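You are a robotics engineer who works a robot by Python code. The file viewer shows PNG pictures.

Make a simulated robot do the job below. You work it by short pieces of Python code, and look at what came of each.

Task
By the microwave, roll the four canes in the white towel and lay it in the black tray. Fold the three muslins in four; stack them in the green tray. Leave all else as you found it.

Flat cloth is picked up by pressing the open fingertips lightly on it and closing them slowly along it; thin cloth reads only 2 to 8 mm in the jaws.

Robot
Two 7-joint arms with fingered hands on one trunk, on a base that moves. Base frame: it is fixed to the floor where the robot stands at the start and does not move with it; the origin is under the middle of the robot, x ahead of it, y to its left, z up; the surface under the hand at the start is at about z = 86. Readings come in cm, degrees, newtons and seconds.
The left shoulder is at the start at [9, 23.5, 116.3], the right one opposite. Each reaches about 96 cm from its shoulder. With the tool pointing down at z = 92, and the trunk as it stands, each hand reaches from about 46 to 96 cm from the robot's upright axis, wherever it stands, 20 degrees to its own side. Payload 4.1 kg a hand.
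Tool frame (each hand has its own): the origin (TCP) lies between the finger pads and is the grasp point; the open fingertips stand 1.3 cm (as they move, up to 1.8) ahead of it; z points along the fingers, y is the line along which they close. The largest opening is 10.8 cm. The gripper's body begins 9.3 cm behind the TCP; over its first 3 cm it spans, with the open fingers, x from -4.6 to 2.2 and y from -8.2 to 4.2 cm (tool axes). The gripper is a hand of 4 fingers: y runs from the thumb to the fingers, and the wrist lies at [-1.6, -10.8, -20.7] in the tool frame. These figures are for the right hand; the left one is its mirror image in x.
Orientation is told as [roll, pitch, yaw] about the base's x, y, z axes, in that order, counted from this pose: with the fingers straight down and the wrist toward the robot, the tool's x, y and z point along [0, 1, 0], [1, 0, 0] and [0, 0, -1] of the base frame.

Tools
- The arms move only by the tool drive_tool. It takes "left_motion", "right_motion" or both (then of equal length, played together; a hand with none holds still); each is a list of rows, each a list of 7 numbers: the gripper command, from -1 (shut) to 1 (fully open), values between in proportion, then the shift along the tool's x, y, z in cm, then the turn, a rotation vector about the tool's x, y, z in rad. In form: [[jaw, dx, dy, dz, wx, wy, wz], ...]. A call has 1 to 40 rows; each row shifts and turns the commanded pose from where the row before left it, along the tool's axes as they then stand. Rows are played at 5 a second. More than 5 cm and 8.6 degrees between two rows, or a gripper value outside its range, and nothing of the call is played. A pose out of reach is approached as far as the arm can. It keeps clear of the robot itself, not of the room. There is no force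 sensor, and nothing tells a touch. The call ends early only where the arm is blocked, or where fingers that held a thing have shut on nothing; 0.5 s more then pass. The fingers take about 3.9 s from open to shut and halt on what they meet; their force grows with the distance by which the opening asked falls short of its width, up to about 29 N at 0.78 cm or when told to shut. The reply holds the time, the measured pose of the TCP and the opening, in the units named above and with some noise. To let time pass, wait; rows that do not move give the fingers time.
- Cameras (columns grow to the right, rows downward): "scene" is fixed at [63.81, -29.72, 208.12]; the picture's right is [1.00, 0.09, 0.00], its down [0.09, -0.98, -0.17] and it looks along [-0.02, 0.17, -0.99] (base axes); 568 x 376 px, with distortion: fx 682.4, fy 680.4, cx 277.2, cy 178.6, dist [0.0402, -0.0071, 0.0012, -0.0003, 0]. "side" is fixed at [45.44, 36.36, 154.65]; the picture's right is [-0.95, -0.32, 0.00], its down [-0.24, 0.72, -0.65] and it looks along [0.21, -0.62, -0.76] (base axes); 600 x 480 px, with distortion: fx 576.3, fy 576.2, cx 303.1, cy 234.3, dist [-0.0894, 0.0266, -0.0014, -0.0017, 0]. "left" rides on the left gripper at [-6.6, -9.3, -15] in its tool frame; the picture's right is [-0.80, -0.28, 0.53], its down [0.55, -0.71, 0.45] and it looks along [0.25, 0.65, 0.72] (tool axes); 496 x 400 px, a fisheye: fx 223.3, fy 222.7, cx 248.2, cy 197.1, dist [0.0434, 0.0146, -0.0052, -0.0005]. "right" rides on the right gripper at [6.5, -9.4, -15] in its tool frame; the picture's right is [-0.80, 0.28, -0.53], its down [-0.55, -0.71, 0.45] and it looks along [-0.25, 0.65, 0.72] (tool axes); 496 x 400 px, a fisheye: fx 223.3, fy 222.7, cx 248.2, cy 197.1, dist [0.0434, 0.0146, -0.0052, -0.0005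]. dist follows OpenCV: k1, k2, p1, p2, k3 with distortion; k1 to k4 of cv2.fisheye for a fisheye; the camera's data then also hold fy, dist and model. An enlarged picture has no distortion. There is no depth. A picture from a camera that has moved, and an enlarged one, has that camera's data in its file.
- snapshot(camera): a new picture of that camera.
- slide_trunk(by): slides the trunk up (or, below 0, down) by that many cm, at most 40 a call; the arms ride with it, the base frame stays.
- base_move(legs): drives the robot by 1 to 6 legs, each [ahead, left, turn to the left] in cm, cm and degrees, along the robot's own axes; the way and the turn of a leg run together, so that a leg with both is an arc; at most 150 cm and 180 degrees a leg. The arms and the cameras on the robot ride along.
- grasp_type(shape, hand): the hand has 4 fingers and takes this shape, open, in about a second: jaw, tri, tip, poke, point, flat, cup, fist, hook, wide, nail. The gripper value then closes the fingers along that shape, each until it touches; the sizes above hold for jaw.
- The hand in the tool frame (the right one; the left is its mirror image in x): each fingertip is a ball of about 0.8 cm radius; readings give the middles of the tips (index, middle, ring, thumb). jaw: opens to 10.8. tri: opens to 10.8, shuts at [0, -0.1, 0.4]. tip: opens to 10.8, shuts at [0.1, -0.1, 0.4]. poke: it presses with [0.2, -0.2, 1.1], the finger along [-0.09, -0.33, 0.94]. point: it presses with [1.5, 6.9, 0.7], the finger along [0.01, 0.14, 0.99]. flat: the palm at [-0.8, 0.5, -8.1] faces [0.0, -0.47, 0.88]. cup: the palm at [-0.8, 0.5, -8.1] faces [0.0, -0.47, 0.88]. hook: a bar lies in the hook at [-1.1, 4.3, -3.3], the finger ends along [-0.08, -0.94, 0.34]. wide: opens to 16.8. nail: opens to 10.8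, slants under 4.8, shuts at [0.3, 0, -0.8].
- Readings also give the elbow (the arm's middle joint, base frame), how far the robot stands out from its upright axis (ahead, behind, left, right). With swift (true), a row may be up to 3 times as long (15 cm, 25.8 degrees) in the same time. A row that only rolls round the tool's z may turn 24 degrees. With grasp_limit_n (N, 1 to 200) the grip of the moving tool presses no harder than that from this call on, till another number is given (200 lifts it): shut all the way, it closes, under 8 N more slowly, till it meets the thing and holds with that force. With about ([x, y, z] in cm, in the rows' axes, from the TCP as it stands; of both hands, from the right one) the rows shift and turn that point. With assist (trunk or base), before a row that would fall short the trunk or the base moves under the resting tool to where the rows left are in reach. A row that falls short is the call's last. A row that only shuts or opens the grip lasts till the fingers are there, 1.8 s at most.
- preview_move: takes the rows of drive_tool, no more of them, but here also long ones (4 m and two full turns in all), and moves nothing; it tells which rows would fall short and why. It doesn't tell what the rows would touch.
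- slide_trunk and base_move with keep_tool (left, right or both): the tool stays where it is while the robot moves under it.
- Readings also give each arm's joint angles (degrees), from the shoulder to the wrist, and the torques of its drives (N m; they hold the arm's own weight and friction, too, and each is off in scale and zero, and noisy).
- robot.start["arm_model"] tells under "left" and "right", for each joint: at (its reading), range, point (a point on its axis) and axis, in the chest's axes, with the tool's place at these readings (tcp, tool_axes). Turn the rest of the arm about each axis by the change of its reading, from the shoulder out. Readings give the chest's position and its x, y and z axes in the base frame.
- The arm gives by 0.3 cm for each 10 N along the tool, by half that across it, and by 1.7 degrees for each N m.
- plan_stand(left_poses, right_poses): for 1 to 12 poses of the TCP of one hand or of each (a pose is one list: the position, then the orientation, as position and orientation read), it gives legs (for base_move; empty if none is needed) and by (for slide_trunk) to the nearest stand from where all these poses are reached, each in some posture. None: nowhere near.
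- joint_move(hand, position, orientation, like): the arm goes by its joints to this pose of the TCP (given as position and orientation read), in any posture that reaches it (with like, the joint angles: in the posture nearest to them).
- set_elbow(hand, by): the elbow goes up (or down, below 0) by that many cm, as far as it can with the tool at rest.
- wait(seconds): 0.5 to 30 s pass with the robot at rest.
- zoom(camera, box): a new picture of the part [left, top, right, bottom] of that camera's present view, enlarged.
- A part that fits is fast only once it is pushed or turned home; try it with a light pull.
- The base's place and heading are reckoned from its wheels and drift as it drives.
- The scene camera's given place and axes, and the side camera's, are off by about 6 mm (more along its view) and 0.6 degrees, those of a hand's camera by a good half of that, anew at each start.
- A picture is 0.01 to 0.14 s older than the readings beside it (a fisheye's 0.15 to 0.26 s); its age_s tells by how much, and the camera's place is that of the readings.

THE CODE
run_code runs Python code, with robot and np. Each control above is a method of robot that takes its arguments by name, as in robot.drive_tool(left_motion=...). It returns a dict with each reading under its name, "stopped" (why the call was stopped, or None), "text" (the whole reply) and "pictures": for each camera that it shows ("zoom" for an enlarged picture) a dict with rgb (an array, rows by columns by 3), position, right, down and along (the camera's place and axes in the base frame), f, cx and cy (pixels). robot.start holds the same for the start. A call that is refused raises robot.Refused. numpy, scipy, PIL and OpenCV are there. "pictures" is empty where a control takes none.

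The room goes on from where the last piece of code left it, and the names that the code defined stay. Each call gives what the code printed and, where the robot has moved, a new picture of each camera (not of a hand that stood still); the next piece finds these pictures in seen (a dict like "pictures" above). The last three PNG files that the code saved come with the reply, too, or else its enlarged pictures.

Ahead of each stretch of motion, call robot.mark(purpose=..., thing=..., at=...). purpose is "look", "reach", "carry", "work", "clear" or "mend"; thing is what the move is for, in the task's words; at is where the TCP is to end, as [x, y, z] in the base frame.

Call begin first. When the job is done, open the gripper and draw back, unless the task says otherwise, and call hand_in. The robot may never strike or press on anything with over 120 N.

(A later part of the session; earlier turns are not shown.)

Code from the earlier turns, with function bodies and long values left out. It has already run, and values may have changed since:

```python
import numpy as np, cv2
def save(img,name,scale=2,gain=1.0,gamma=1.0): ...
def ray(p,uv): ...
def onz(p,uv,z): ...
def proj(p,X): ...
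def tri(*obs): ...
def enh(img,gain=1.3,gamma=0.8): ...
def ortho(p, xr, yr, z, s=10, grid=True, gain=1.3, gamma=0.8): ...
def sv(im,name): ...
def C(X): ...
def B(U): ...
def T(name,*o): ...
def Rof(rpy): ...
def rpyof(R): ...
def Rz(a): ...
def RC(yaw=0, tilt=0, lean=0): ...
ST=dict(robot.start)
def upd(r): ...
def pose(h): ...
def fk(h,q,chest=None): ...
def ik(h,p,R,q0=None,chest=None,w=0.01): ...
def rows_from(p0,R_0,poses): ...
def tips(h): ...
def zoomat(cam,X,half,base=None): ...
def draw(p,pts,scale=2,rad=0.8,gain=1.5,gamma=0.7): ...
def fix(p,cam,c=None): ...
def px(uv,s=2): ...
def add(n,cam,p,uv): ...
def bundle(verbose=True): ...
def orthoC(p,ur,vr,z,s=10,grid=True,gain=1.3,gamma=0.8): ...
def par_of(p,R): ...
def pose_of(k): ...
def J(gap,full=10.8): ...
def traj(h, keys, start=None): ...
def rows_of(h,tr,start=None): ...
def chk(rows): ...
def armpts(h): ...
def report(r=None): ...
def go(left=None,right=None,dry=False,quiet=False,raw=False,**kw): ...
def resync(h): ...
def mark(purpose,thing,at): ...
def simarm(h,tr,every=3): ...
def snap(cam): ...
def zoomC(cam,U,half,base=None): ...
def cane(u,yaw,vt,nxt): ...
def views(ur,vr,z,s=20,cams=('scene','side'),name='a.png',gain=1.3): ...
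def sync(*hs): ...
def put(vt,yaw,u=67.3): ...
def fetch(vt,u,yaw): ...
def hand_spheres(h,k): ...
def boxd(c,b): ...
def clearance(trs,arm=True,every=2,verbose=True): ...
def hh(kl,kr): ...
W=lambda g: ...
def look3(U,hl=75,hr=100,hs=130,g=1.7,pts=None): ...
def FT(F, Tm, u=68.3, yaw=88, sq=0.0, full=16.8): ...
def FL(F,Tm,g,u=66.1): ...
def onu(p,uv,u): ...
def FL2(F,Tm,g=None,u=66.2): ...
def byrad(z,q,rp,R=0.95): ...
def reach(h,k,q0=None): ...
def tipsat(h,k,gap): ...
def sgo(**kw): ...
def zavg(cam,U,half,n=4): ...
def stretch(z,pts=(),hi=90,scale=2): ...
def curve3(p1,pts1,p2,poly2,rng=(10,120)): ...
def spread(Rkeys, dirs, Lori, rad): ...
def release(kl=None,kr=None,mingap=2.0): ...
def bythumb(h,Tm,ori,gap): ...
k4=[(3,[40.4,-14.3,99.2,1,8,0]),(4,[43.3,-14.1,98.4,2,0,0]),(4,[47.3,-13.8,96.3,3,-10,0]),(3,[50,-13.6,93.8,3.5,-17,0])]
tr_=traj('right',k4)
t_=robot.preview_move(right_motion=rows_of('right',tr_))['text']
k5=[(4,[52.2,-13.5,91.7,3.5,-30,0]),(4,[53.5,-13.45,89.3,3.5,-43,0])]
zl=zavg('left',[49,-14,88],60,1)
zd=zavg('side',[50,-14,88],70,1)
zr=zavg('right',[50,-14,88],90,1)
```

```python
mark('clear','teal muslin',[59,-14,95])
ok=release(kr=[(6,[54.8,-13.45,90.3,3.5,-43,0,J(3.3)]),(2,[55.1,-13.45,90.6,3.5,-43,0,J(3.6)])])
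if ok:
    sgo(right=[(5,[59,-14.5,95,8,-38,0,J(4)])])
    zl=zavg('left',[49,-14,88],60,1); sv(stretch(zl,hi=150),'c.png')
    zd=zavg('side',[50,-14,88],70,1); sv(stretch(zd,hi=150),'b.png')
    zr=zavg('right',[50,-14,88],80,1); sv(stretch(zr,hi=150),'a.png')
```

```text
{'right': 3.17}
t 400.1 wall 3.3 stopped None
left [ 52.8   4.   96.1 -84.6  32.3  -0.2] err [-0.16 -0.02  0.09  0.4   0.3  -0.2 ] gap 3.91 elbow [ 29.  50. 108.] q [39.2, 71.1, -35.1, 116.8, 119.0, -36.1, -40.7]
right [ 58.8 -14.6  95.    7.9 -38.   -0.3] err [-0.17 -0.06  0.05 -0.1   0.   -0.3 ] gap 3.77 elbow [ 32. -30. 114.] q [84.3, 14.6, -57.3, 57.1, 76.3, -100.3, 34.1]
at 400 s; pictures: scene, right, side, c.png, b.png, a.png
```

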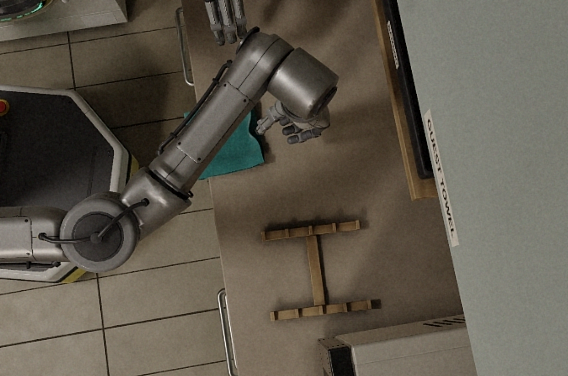

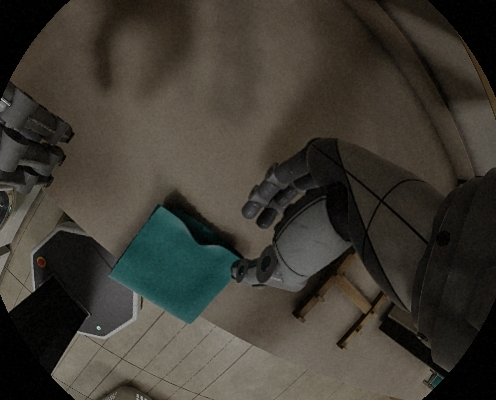

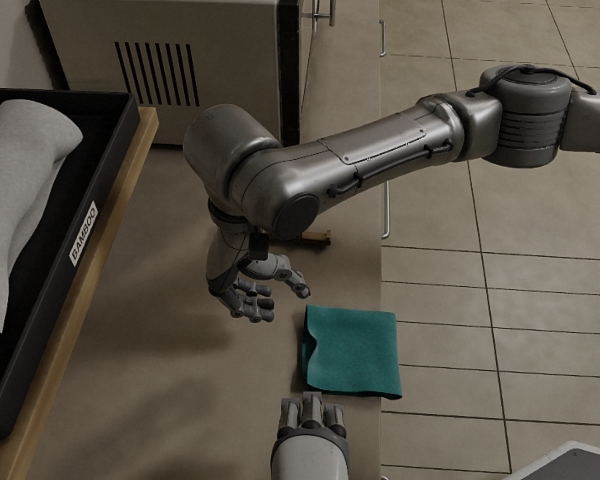

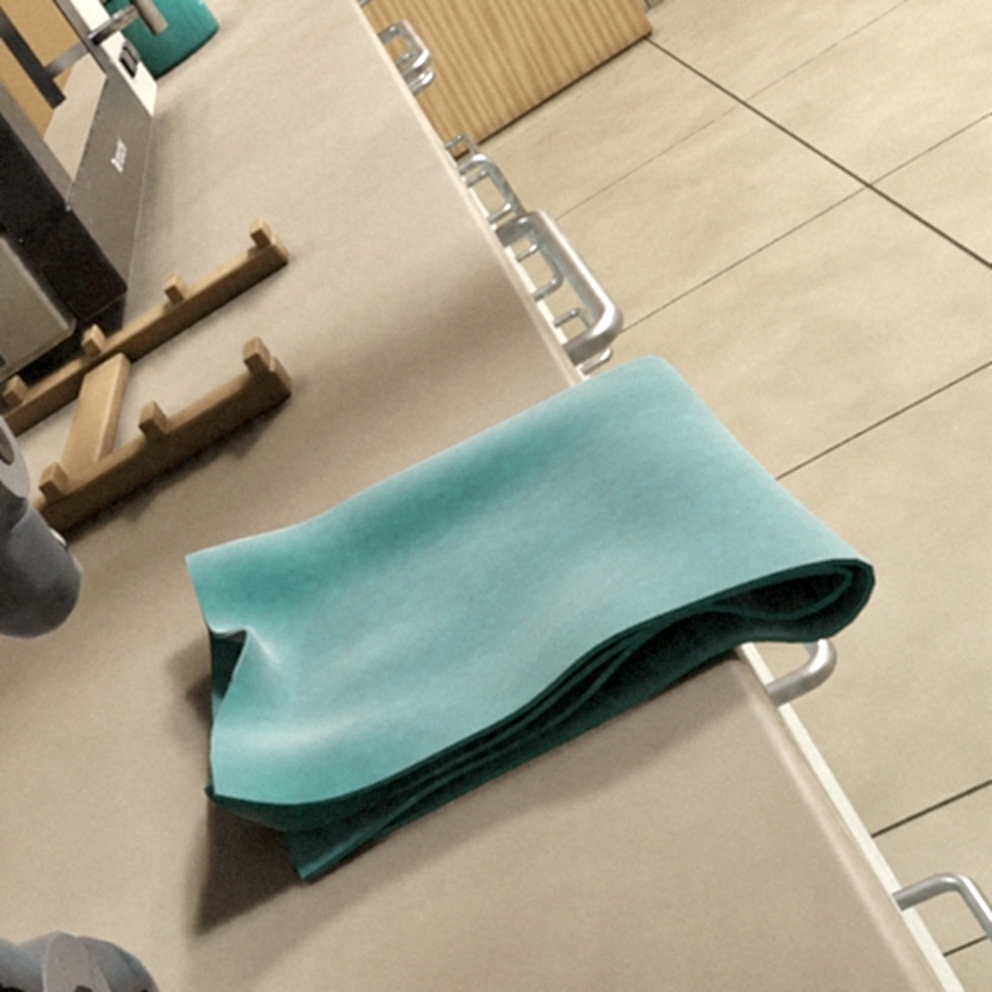

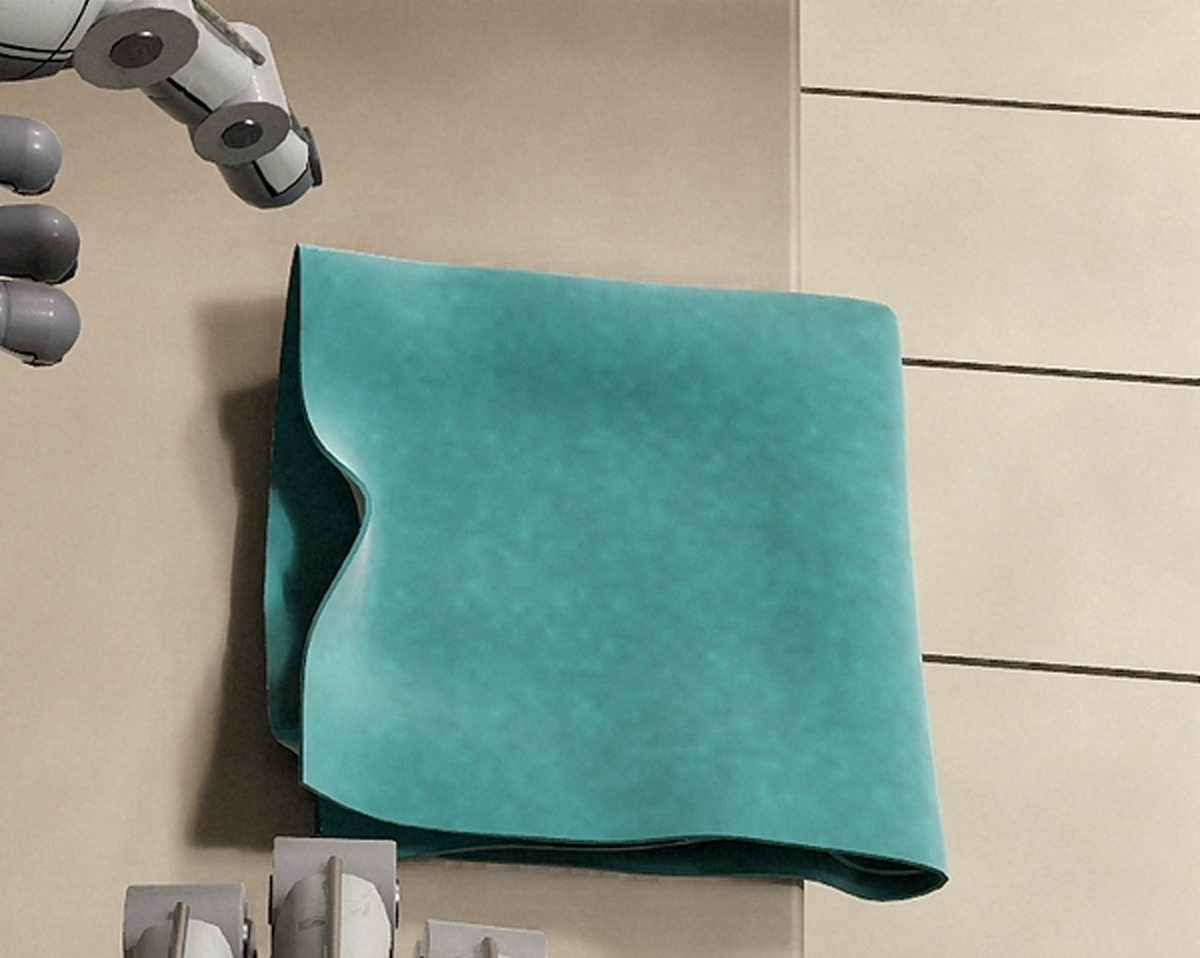

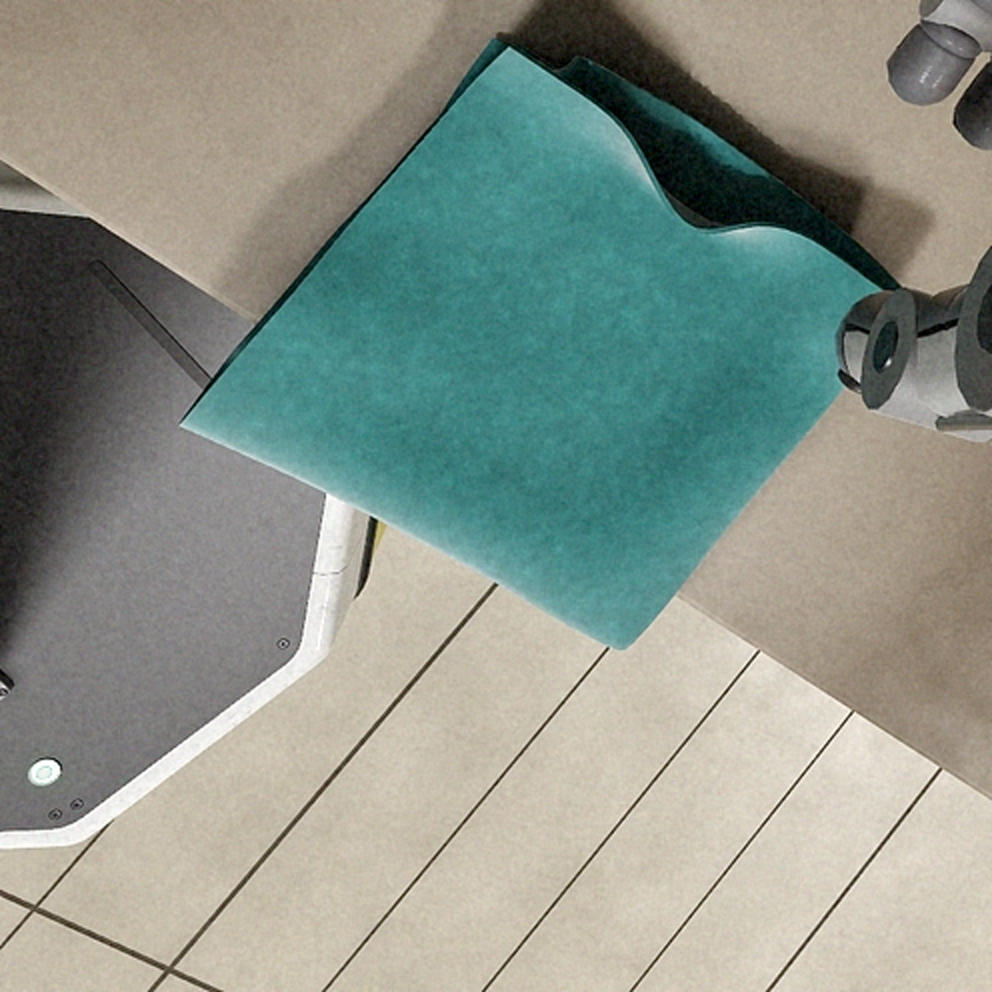

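```python
sync('left'); 
kr=[(20,[53,-29,98,80,22,0,J(4.5)])]
kl=[(8,[46,3,96,-62,38,0,J(5)]),(12,[39.5,-11,89,-5,62,0,J(6)]),(5,bythumb('left',[40.8,-13.2,83.1],(3,75,0),5.5)),(4,bythumb('left',[44.75,-13.0,83.2],(4,76,0),5.5))]
kl2=[(4,bythumb('left',[44.8,-13.15,84.3],(4,76,0),3.0)),(6,bythumb('left',[44.8,-13.4,85.2],(4,76,0),0)),(2,[None]*7)]
print(np.round([k for n,k in kl+kl2[:2]],1))
tl=traj('left',kl); tr_=traj('right',kr); tr_=np.vstack([tr_]+[tr_[-1:]]*(len(tl)-len(tr_)))
print(chk(rows_of('left',tl)),chk(rows_of('right',tr_)))
simarm('left',tl,4); clearance({'left':tl,'right':tr_},every=2)
print(robot.preview_move(left_motion=rows_of('left',tl),right_motion=rows_of('right',tr_))['text'])
```

```text
[[ 46.    3.   96.  -62.   38.    0.   -0.1]
 [ 39.5 -11.   89.   -5.   62.    0.    0.1]
 [ 41.5 -13.5  86.6   3.   75.    0.    0. ]
 [ 45.4 -13.3  86.8   4.   76.    0.    0. ]
 [ 45.1 -13.2  86.6   4.   76.    0.   -0.4]
 [ 44.7 -13.3  86.1   4.   76.    0.   -1. ]]
(np.float64(1.82), np.float64(6.1)) (np.float64(1.19), np.float64(7.0))
0 [ 53.   4.  96. -84.  32.  -0.] e 0.0 wrist [ 52.  24. 108.] elbow [ 29.  50. 108.] [ 39.  71. -36. 117. 118. -35. -40.]
4 [ 49.   4.  96. -73.  35.  -0.] e 0.0 wrist [ 45.  24. 107.] elbow [ 25.  51. 102.] [ 23.  67. -27. 132.  79. -29.  -6.]
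8 [ 45.   3.  96. -58.  39.   0.] e 0.0 wrist [ 35.  22. 105.] elbow [20. 51. 97.] [ 13.  62. -32. 141.  22. -31.  38.]
12 [ 42.  -2.  94. -37.  46.   0.] e 0.0 wrist [ 26.  13. 101.] elbow [21. 44. 89.] [ 16.  47. -53. 141. -30. -55.  67.]
16 [ 40.  -8.  91. -16.  55.   0.] e 0.0 wrist [18.  0. 94.] elbow [16. 30. 79.] [ 12.  21. -63. 125. -64. -73.  70.]
20 [ 40. -12.  88.  -3.  65.   0.] e 0.0 wrist [16. -9. 87.] elbow [15. 23. 78.] [ 14.  11. -67. 105. -83. -82.  81.]
24 [ 41. -13.  87.   3.  75.   0.] e 0.0 wrist [ 19. -13.  82.] elbow [17. 20. 79.] [ 19.   8. -67.  90. -92. -88.  92.]
28 [ 45. -13.  87.   4.  76.   0.] e 0.0 wrist [ 23. -13.  81.] elbow [19. 20. 80.] [ 22.   8. -64.  86. -91. -87.  94.]
close: {} hands (13.4, 0, (np.int64(0), np.int64(10)))
every row is in reach
left fingertips at the last pose, as now bent (base frame): [[48.4, -2.6, 89.2], [48.0, -0.8, 89.3], [47.0, 0.8, 89.4], [46.8, -2.0, 83.9]]
right fingertips at the last pose, as now bent (base frame): [[57.3, -13.0, 98.8], [59.0, -12.9, 98.8], [60.9, -12.9, 99.0], [58.6, -18.0, 96.7]]
at 400 s; pictures: scene, side
```

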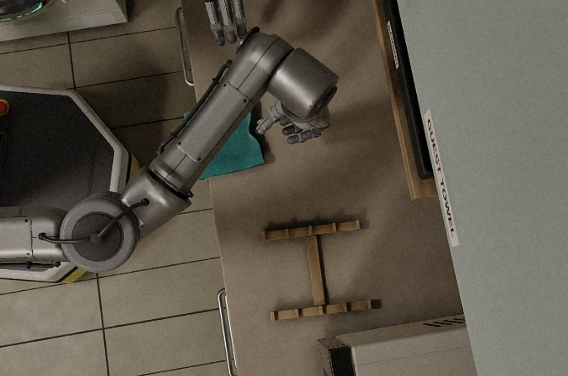

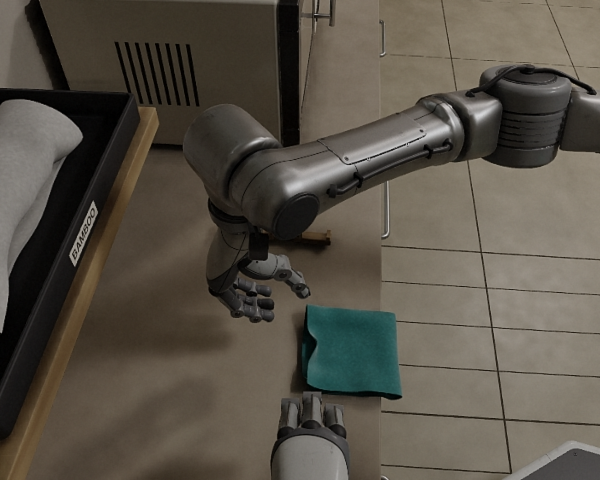

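```python
kl=[(8,[48,-4,96,-66,37,0,J(5)]),(12,[40.5,-12.5,89.5,-8,60,0,J(6)]),(5,bythumb('left',[40.8,-13.2,83.1],(3,75,0),5.5)),(4,bythumb('left',[44.75,-13.0,83.2],(4,76,0),5.5))]
tl=traj('left',kl); simarm('left',tl,2); clearance({'left':tl,'right':tr_},every=2); print(chk(rows_of('left',tl)))
t_=robot.preview_move(left_motion=rows_of('left',tl),right_motion=rows_of('right',tr_))['text']; print(t_)
```

```text
0 [ 53.   4.  96. -84.  32.  -0.] e 0.0 wrist [ 52.  24. 108.] elbow [ 29.  50. 108.] [ 40.  71. -36. 117. 118. -35. -40.]
2 [ 52.   2.  96. -81.  33.  -0.] e 0.0 wrist [ 50.  22. 107.] elbow [ 29.  50. 109.] [ 41.  72. -41. 122. 108. -27. -29.]
4 [ 50.  -0.  96. -75.  34.  -0.] e 0.0 wrist [ 47.  20. 107.] elbow [ 28.  49. 103.] [ 33.  65. -37. 128.  77. -28.  -3.]
6 [ 49.  -3.  96. -69.  36.  -0.] e 0.0 wrist [ 43.  17. 106.] elbow [27. 45. 95.] [ 26.  53. -31. 133.  52. -37.  12.]
8 [ 47.  -5.  96. -63.  38.   0.] e 0.0 wrist [ 39.  15. 106.] elbow [25. 41. 89.] [ 22.  43. -30. 136.  35. -46.  20.]
10 [ 46.  -7.  95. -53.  41.   0.] e 0.0 wrist [ 34.  12. 104.] elbow [21. 36. 84.] [ 16.  31. -32. 139.  15. -54.  24.]
12 [ 44.  -8.  94. -42.  44.   0.] e 0.0 wrist [ 29.   8. 101.] elbow [15. 28. 79.] [ 10.  17. -37. 138.  -8. -57.  25.]
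14 [ 43. -10.  93. -31.  48.   0.] e 0.0 wrist [24.  3. 99.] elbow [ 7. 22. 77.] [  1.   5. -42. 132. -32. -52.  28.]
16 [ 41. -11.  91. -20.  53.   0.] e 0.0 wrist [20. -2. 95.] elbow [ 0. 18. 77.] [ -6.  -4. -44. 122. -58. -43.  42.]
18 [ 41. -12.  90. -11.  58.   0.] e 0.0 wrist [18. -6. 92.] elbow [ 0. 18. 77.] [ -6.  -4. -47. 113. -82. -46.  64.]
20 [ 41. -13.  89.  -5.  63.   0.] e 0.0 wrist [17. -9. 89.] elbow [ 2. 18. 77.] [ -3.  -2. -48. 105. -96. -54.  79.]
22 [ 41. -13.  87.   0.  71.   0.] e 0.0 wrist [ 18. -12.  84.] elbow [ 5. 18. 77.] [   1.   -1.  -50.   96. -106.  -63.   91.]
24 [ 41. -13.  87.   3.  75.   0.] e 0.0 wrist [ 19. -13.  82.] elbow [ 7. 18. 77.] [   3.   -1.  -50.   90. -111.  -68.   96.]
26 [ 44. -13.  87.   4.  76.   0.] e 0.0 wrist [ 21. -13.  81.] elbow [ 8. 17. 77.] [   5.   -1.  -48.   88. -111.  -68.   97.]
28 [ 45. -13.  87.   4.  76.   0.] e 0.0 wrist [ 23. -13.  81.] elbow [ 9. 17. 77.] [   7.   -1.  -46.   86. -110.  -67.   98.]
close: {} hands (12.8, 4, (np.int64(0), np.int64(10)))
(np.float64(1.54), np.float64(6.11))
every row is in reach
left fingertips at the last pose, as now bent (base frame): [[48.5, -2.7, 89.2], [48.0, -0.8, 89.2], [47.0, 0.7, 89.4], [46.8, -2.0, 83.8]]
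right fingertips at the last pose, as now bent (base frame): [[57.3, -13.0, 98.8], [59.0, -12.9, 98.8], [60.9, -12.9, 99.0], [58.6, -18.0, 96.7]]
at 400 s; pictures: scene, side
```

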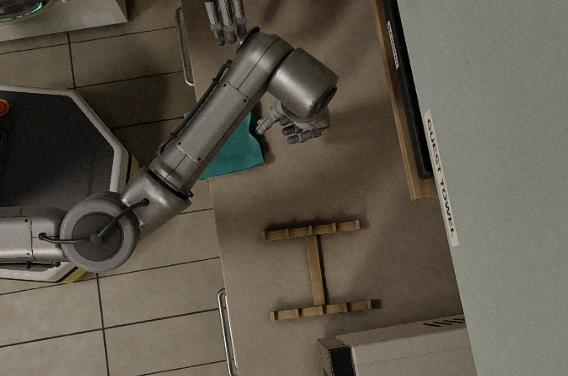

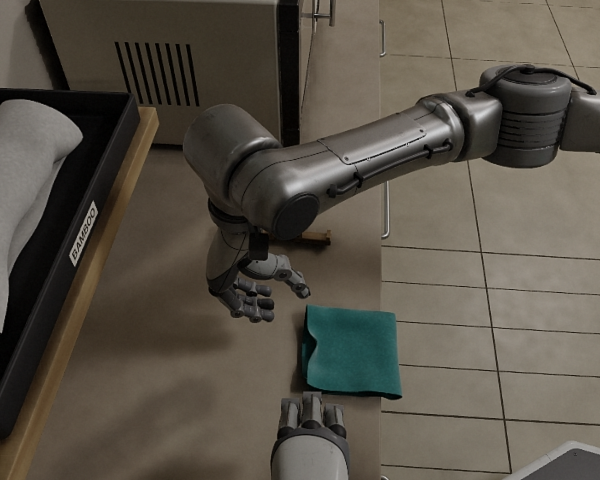

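```python
mark('reach','teal muslin, folded in four',kl[-1][1])
sgo(left=kl,right=kr)
zr=zavg('right',[46,-14,86],45,1); sv(stretch(zr,tips('left'),hi=150),'b.png')
zl=zavg('left',[45,-14,85.5],75,1); sv(stretch(zl,tips('left'),hi=150),'c.png'); print(C(tips('left')).round(1))
```

```text
t 407.0 wall 9.0 stopped None
left [ 45.4 -13.3  86.7   3.3  76.3   0.7] err [ 0.04 -0.01 -0.1  -0.7   0.3   0.7 ] gap 5.47 elbow [14. 19. 78.] q [13.4, 4.2, -54.4, 86.4, -101.1, -76.4, 95.7]
right [ 53.  -29.1  98.1  79.9  21.8  -0.1] err [-0.05 -0.07  0.08 -0.1  -0.2  -0.1 ] gap 4.27 elbow [ 18. -52. 104.] q [55.6, 43.7, -26.4, 85.6, 111.5, -80.1, -50.2]
[[ 46.6 -14.1  89.9]
 [ 46.6 -12.3  89.9]
 [ 46.1 -10.4  90.2]
 [ 44.9 -13.   83.3]]
at 407 s; pictures: scene, right, left, side, b.png, c.png
```

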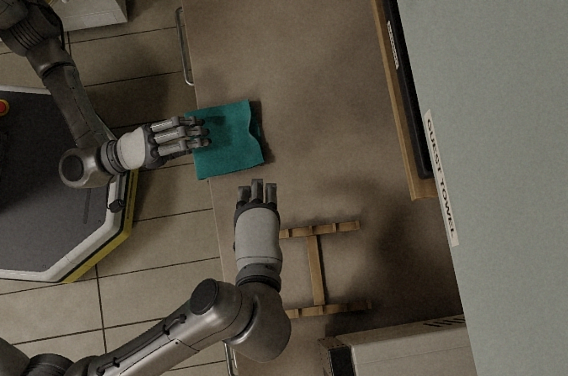

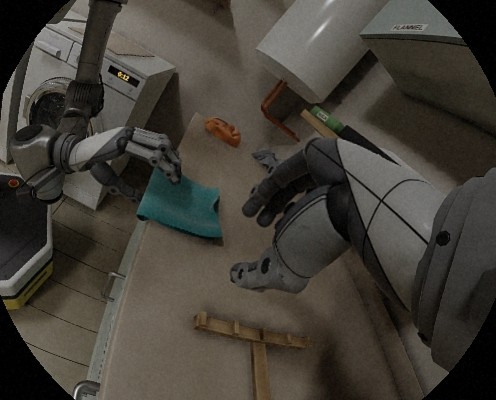

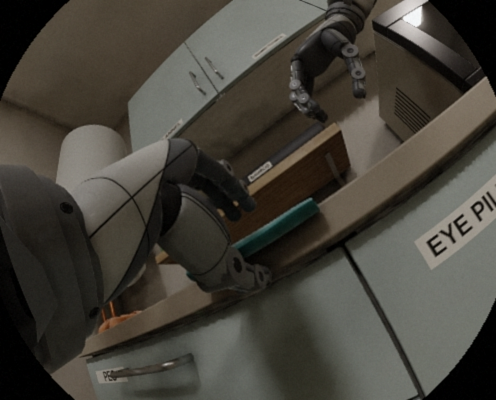

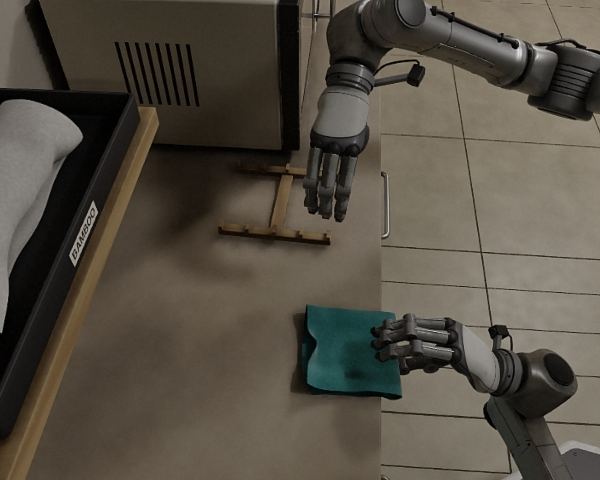

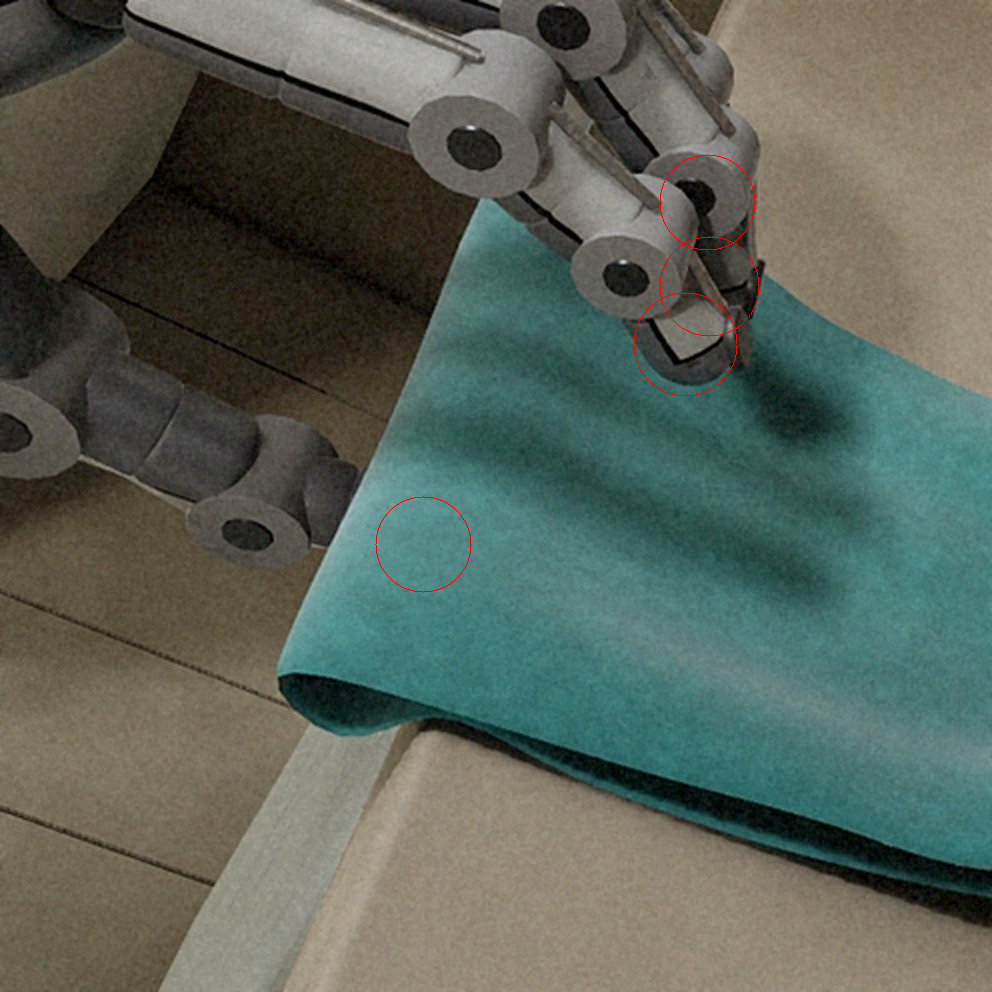

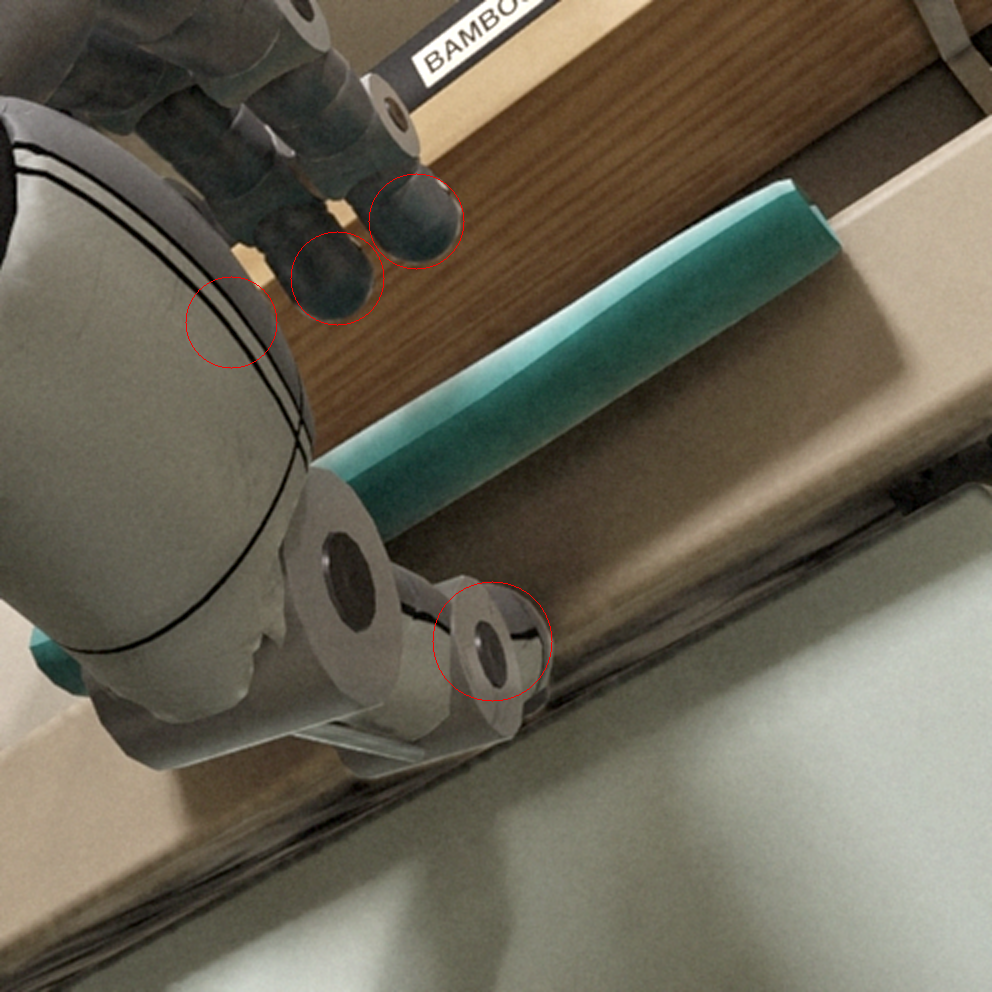

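```python
kl2=[(4,bythumb('left',[44.7,-13.15,84.4],(4,76,0),3.0)),(6,bythumb('left',[44.7,-13.4,85.4],(4,76,0),0)),(2,[None]*7)]
mark('reach','teal muslin, folded in four',kl2[1][1])
sgo(left=kl2,grasp_limit_n=12); print(ST['left_fingertips'])
zr=zavg('right',[47,-14,86],45,1); sv(stretch(zr,tips('left'),hi=150),'a.png')
kl3=[(5,[45.3,-13,91,4,68,0]),(7,[50,-7,101,2,58,0])]
print(robot.preview_move(left_motion=rows_of('left',traj('left',kl3)))['text'])
```

```text
t 411.5 wall 27.2 stopped None
left [ 44.6 -13.3  86.3   3.1  76.5   0.9] err [-0.    0.05  0.03 -0.9   0.5   0.9 ] gap 0.62 elbow [13. 19. 78.] q [12.8, 4.2, -55.1, 86.4, -101.8, -76.9, 96.0]
right [ 52.9 -29.1  98.1  79.9  21.9  -0.1] err [-0.08 -0.08  0.09 -0.1  -0.1  -0.1 ] gap 4.27 elbow [ 18. -52. 104.] q [55.6, 43.7, -26.4, 85.6, 111.5, -80.1, -50.3]
[[-0.82, 0.88, 0.48], [1.01, 0.94, 0.41], [2.8, 0.72, 0.08], [-0.08, -0.83, 0.2]]
every row is in reach
left fingertips at the last pose, as now bent (base frame): [[51.2, 4.4, 101.5], [50.7, 6.2, 101.5], [49.9, 7.8, 101.5], [50.0, 4.8, 100.1]]
at 411 s; pictures: scene, left, side, a.png
```

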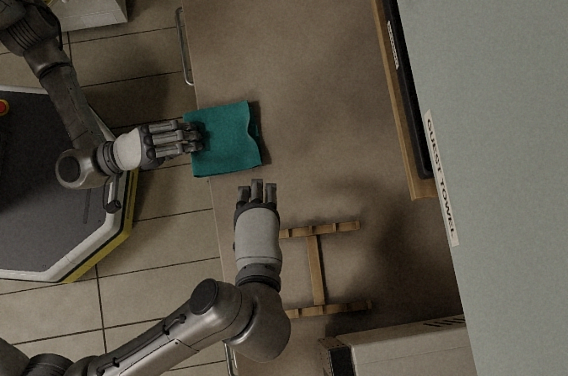

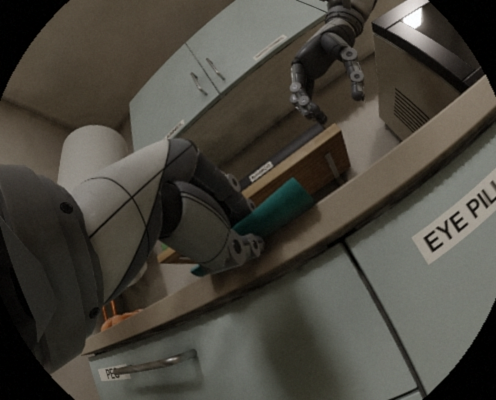

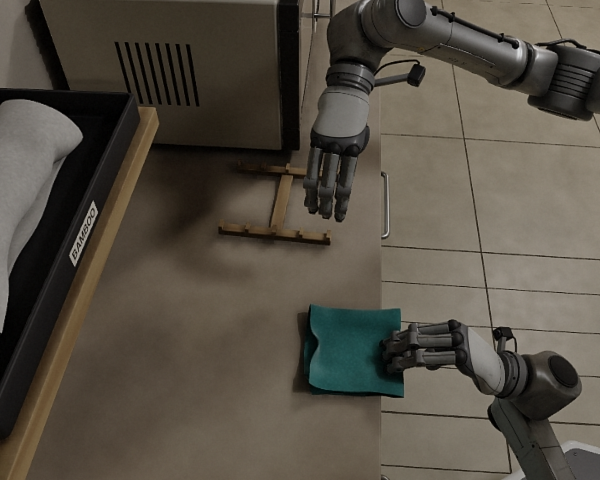

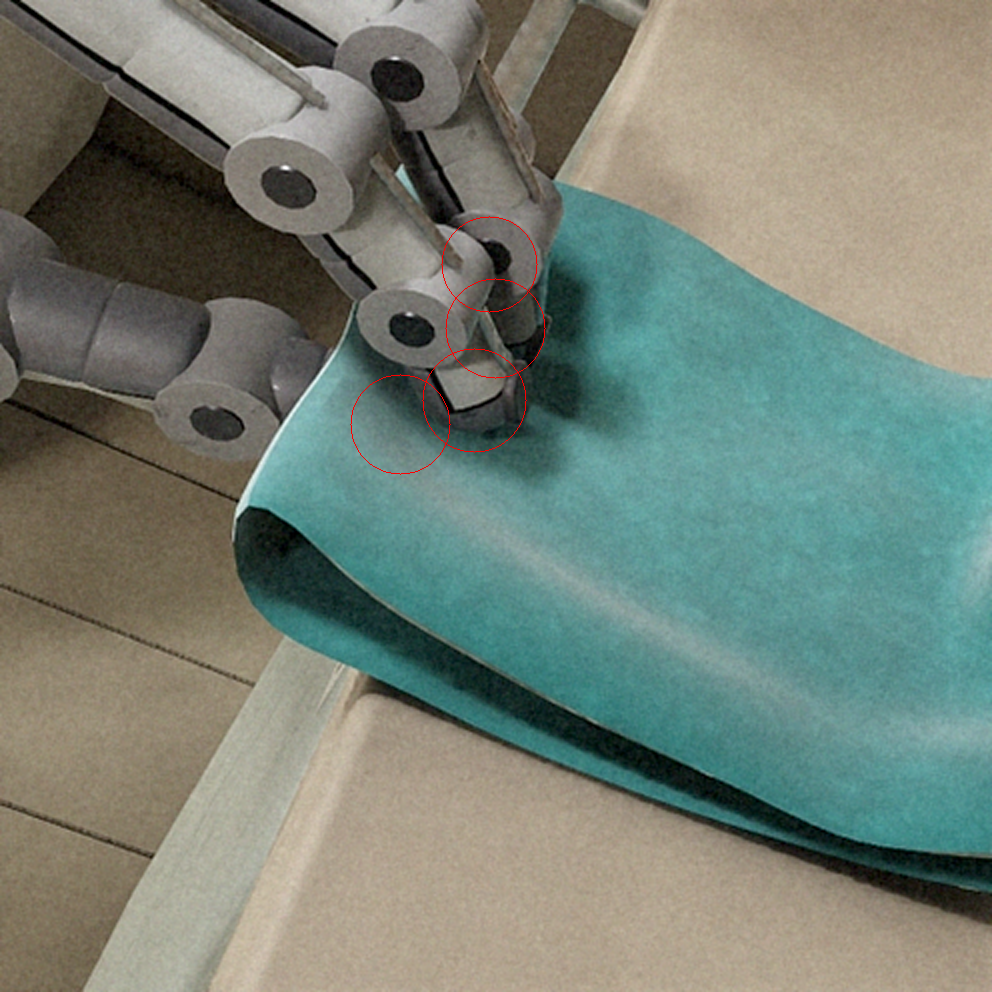

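```python
mark('carry','teal muslin, folded in four',[50,-7,101])
sgo(left=kl3)
zr=zavg('right',[53,-7,97],50,1); sv(stretch(zr,tips('left'),hi=150),'a.png')
zd=zavg('side',[53,-7,97],80,1); sv(stretch(zd,tips('left'),hi=150),'b.png')
zl=zavg('left',[53,-7,97],90,1); sv(stretch(zl,hi=150),'c.png')
```

```text
t 414.4 wall 20.2 stopped None
left [ 49.9  -7.1 100.9   1.5  58.2   0.5] err [-0.06 -0.07 -0.13 -0.5   0.2   0.5 ] gap 0.22 elbow [24. 20. 82.] q [28.0, 11.6, -51.3, 118.3, -60.3, -87.0, 59.2]
right [ 52.9 -29.1  98.1  79.9  21.9  -0.1] err [-0.07 -0.08  0.08 -0.1  -0.1  -0.1 ] gap 4.27 elbow [ 18. -52. 104.] q [55.6, 43.8, -26.3, 85.7, 111.5, -80.1, -50.2]
at 415 s; pictures: scene, left, side, a.png, b.png, c.png
```

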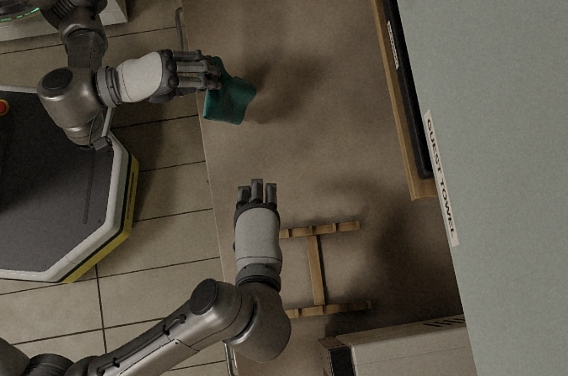

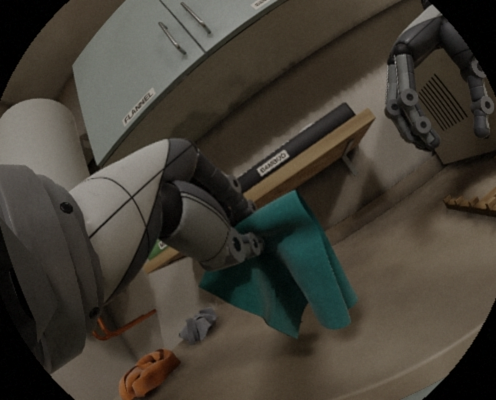

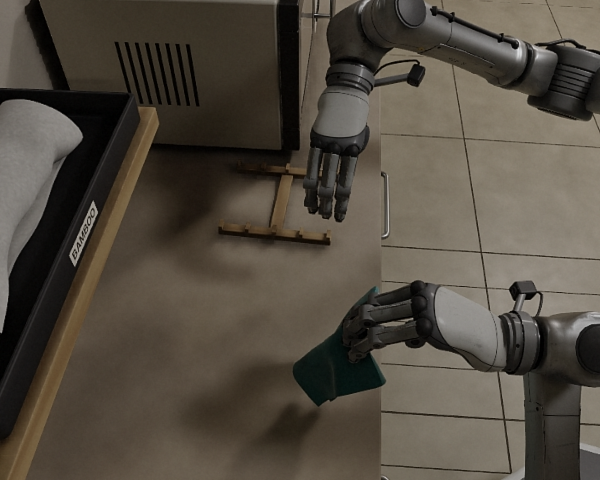

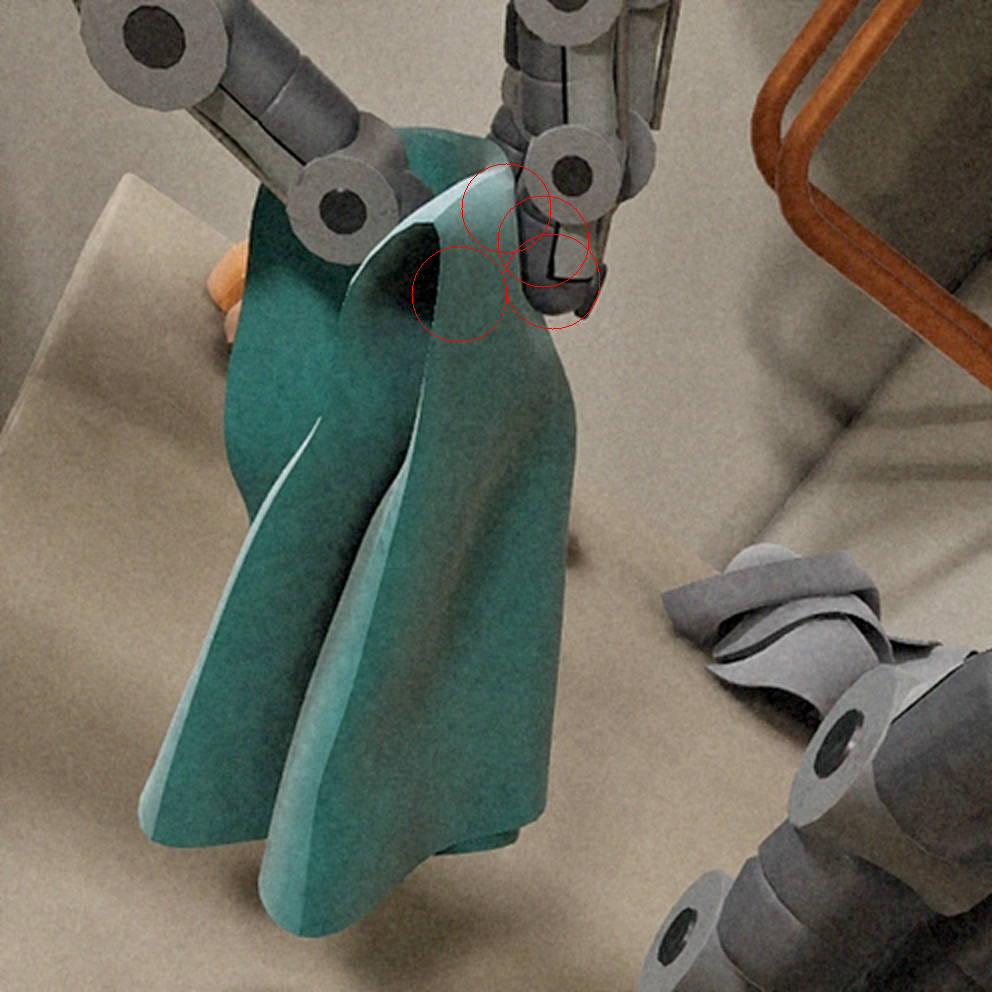

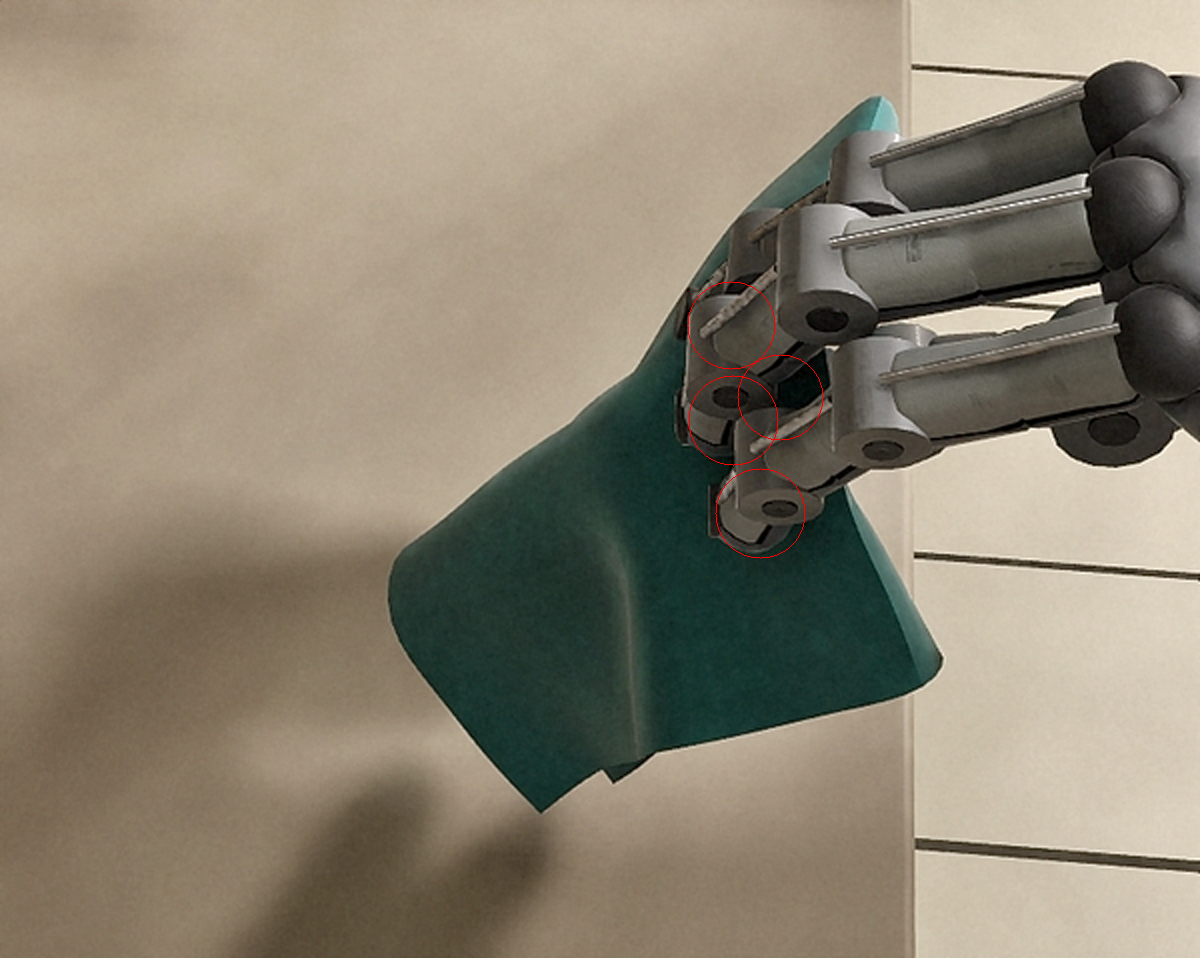

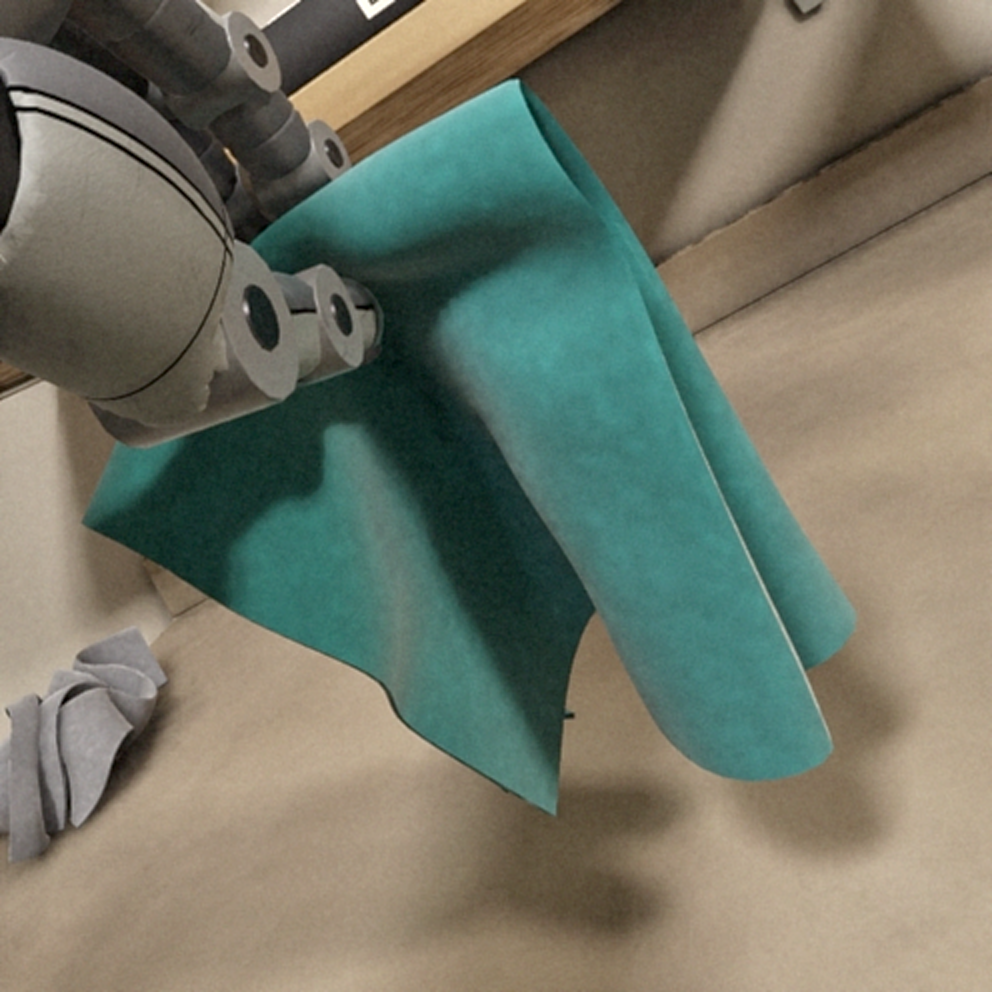

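```python
T('free corner',(zl,px([555,815])),(zd,px([541,812])))
T('crease corner low',(zl,px([832,750])),(zr,px([145,810])))
T('crease corner up',(zl,px([855,620])),(zr,px([310,935])))
T('spine left',(zl,px([82,522])),(zd,px([940,662])))
T('spine right',(zl,px([518,80])),(zr,px([432,222])))
kl4=[(9,[60,8,113,0,42,0]),(9,[72,22,126,0,35,0]),(7,[90,24.7,125,0,38,0]),(4,[91,24.7,120,0,40,0]),(8,[84,24.7,114,0,35,0])]
tl=traj('left',kl4); simarm('left',tl,3); clearance({'left':tl},every=1)
print(robot.preview_move(left_motion=rows_of('left',tl))['text'])
```

```text
free corner [53.1   8.9  88.33] ctr [53.7  -3.93 88.33] [0.02, 0.02]
crease corner low [50.71  1.34 90.13] ctr [ 49.58 -10.71  90.13] [0.18, 0.18]
crease corner up [54.3   1.07 90.11] ctr [ 53.01 -11.82  90.11] [0.2, 0.2]
spine left [45.9   8.78 99.58] ctr [46.67 -2.34 99.58] [0.15, 0.15]
spine right [ 49.6   -1.08 101.96] ctr [ 47.93 -12.8  101.96] [0.03, 0.03]
0 [ 50.  -7. 101.   2.  58.   0.] e 0.0 wrist [ 27.  -6. 103.] elbow [24. 20. 83.] [ 28.  12. -50. 118. -59. -87.  59.]
3 [ 53.  -2. 105.   1.  52.   0.] e 0.0 wrist [ 30.  -1. 109.] elbow [27. 22. 84.] [ 32.  15. -42. 125. -46. -90.  51.]
6 [ 57.   4. 110.   0.  45.   0.] e 0.0 wrist [ 35.   6. 117.] elbow [32. 24. 89.] [ 38.  20. -28. 130. -25. -96.  42.]
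9 [ 61.  10. 115.   0.  41.   0.] e 0.0 wrist [ 39.  11. 123.] elbow [35. 26. 93.] [ 44.  26. -15. 128.  -9. -99.  36.]
12 [ 65.  15. 120.   0.  38.   0.] e 0.0 wrist [ 44.  17. 130.] elbow [38. 28. 98.] [  51.   31.   -5.  122.    3. -101.   31.]
15 [ 69.  20. 125.   0.  36.   0.] e 0.0 wrist [ 48.  22. 135.] elbow [ 40.  30. 103.] [ 57.  36.   0. 111.  12. -99.  26.]
18 [ 74.  23. 126.   0.  35.   0.] e 0.0 wrist [ 54.  24. 137.] elbow [ 41.  30. 106.] [ 60.  39.   1.  99.  14. -91.  23.]
21 [ 84.  24. 126.   0.  36.   0.] e 0.0 wrist [ 63.  26. 136.] elbow [ 42.  29. 109.] [ 66.  39.  -2.  77.  15. -73.  20.]
24 [ 90.  25. 125.   0.  38.   0.] e 0.0 wrist [ 69.  26. 135.] elbow [ 43.  27. 113.] [ 72.  38.  -5.  59.  15. -59.  17.]
27 [ 91.  25. 121.   0.  40.   0.] e 0.0 wrist [ 69.  26. 130.] elbow [ 42.  27. 110.] [ 68.  37.  -4.  60.  13. -54.  19.]
30 [ 90.  25. 118.   0.  39.   0.] e 0.0 wrist [ 68.  26. 127.] elbow [ 41.  28. 107.] [ 63.  36.  -3.  65.  12. -55.  20.]
33 [ 86.  25. 115.   0.  37.   0.] e 0.0 wrist [ 65.  26. 125.] elbow [ 40.  30. 103.] [ 56.  36.  -2.  76.  12. -63.  21.]
36 [ 84.  25. 114.   0.  35.   0.] e 0.0 wrist [ 63.  26. 125.] elbow [ 39.  31. 101.] [ 53.  36.  -1.  82.  12. -67.  22.]
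close: {('left', 'gtray'): (3.2, 35, 11), ('left', 'cab'): (-0.1, 24, 9)} hands (20.9, 0, (np.int64(4), np.int64(4)))
every row is in reach
left fingertips at the last pose, as now bent (base frame): [[76.9, 43.1, 114.4], [76.4, 44.9, 114.3], [75.4, 46.5, 114.3], [75.3, 43.5, 113.6]]
at 415 s; pictures: scene, side
```

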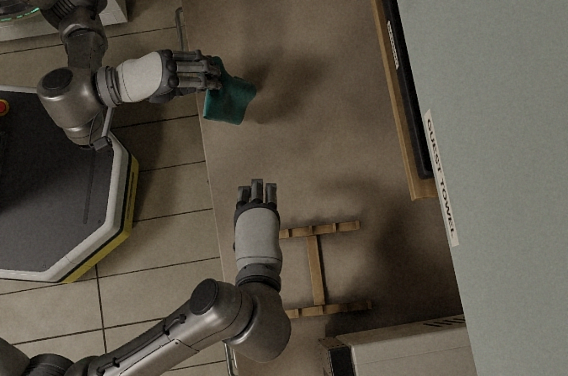

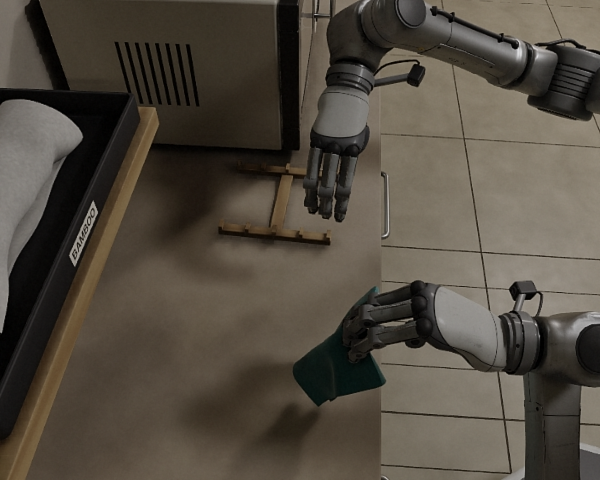

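```python
kl4=[(10,[60,7,113,0,35,0]),(10,[72,22,126.5,0,25,0])]
tl=traj('left',kl4); clearance({'left':tl},every=1)
t_=robot.preview_move(left_motion=rows_of('left',tl))['text']; print(t_)
if 'every row is in reach' in t_:
    mark('carry','teal muslin, folded in four',[72,22,126.5])
    sgo(left=kl4)
    zr=zavg('right',[73,22,121],25,2); sv(stretch(zr,tips('left'),hi=150),'a.png')
    zl=zavg('left',[73,22,121],100,1); sv(stretch(zl,hi=150),'c.png')
    l=fix(snap('left'),'left'); sv(stretch(l,hi=150),'b.png')
```

```text
close: {('left', 'cab'): (2.7, 19, 0)} hands (20.8, 0, (np.int64(4), np.int64(4)))
every row is in reach
left fingertips at the last pose, as now bent (base frame): [[65.9, 37.6, 126.6], [65.4, 39.4, 126.6], [64.4, 41.0, 126.6], [64.1, 38.0, 126.1]]
t 420.7 wall 29.5 stopped None
left [ 71.9  21.8 126.5  -0.3  25.3  -0. ] err [-0.08 -0.23  0.03 -0.3   0.3  -0.  ] gap 0.05 elbow [ 42.  27. 109.] q [66.7, 34.5, 5.2, 97.1, 13.6, -105.0, 17.6]
right [ 53.  -29.   98.1  79.9  21.8  -0.1] err [-0.04  0.01  0.09 -0.1  -0.2  -0.1 ] gap 4.27 elbow [ 18. -52. 104.] q [55.5, 43.9, -26.3, 86.0, 111.5, -80.0, -50.0]
at 421 s; pictures: scene, left, side, a.png, c.png, b.png
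```

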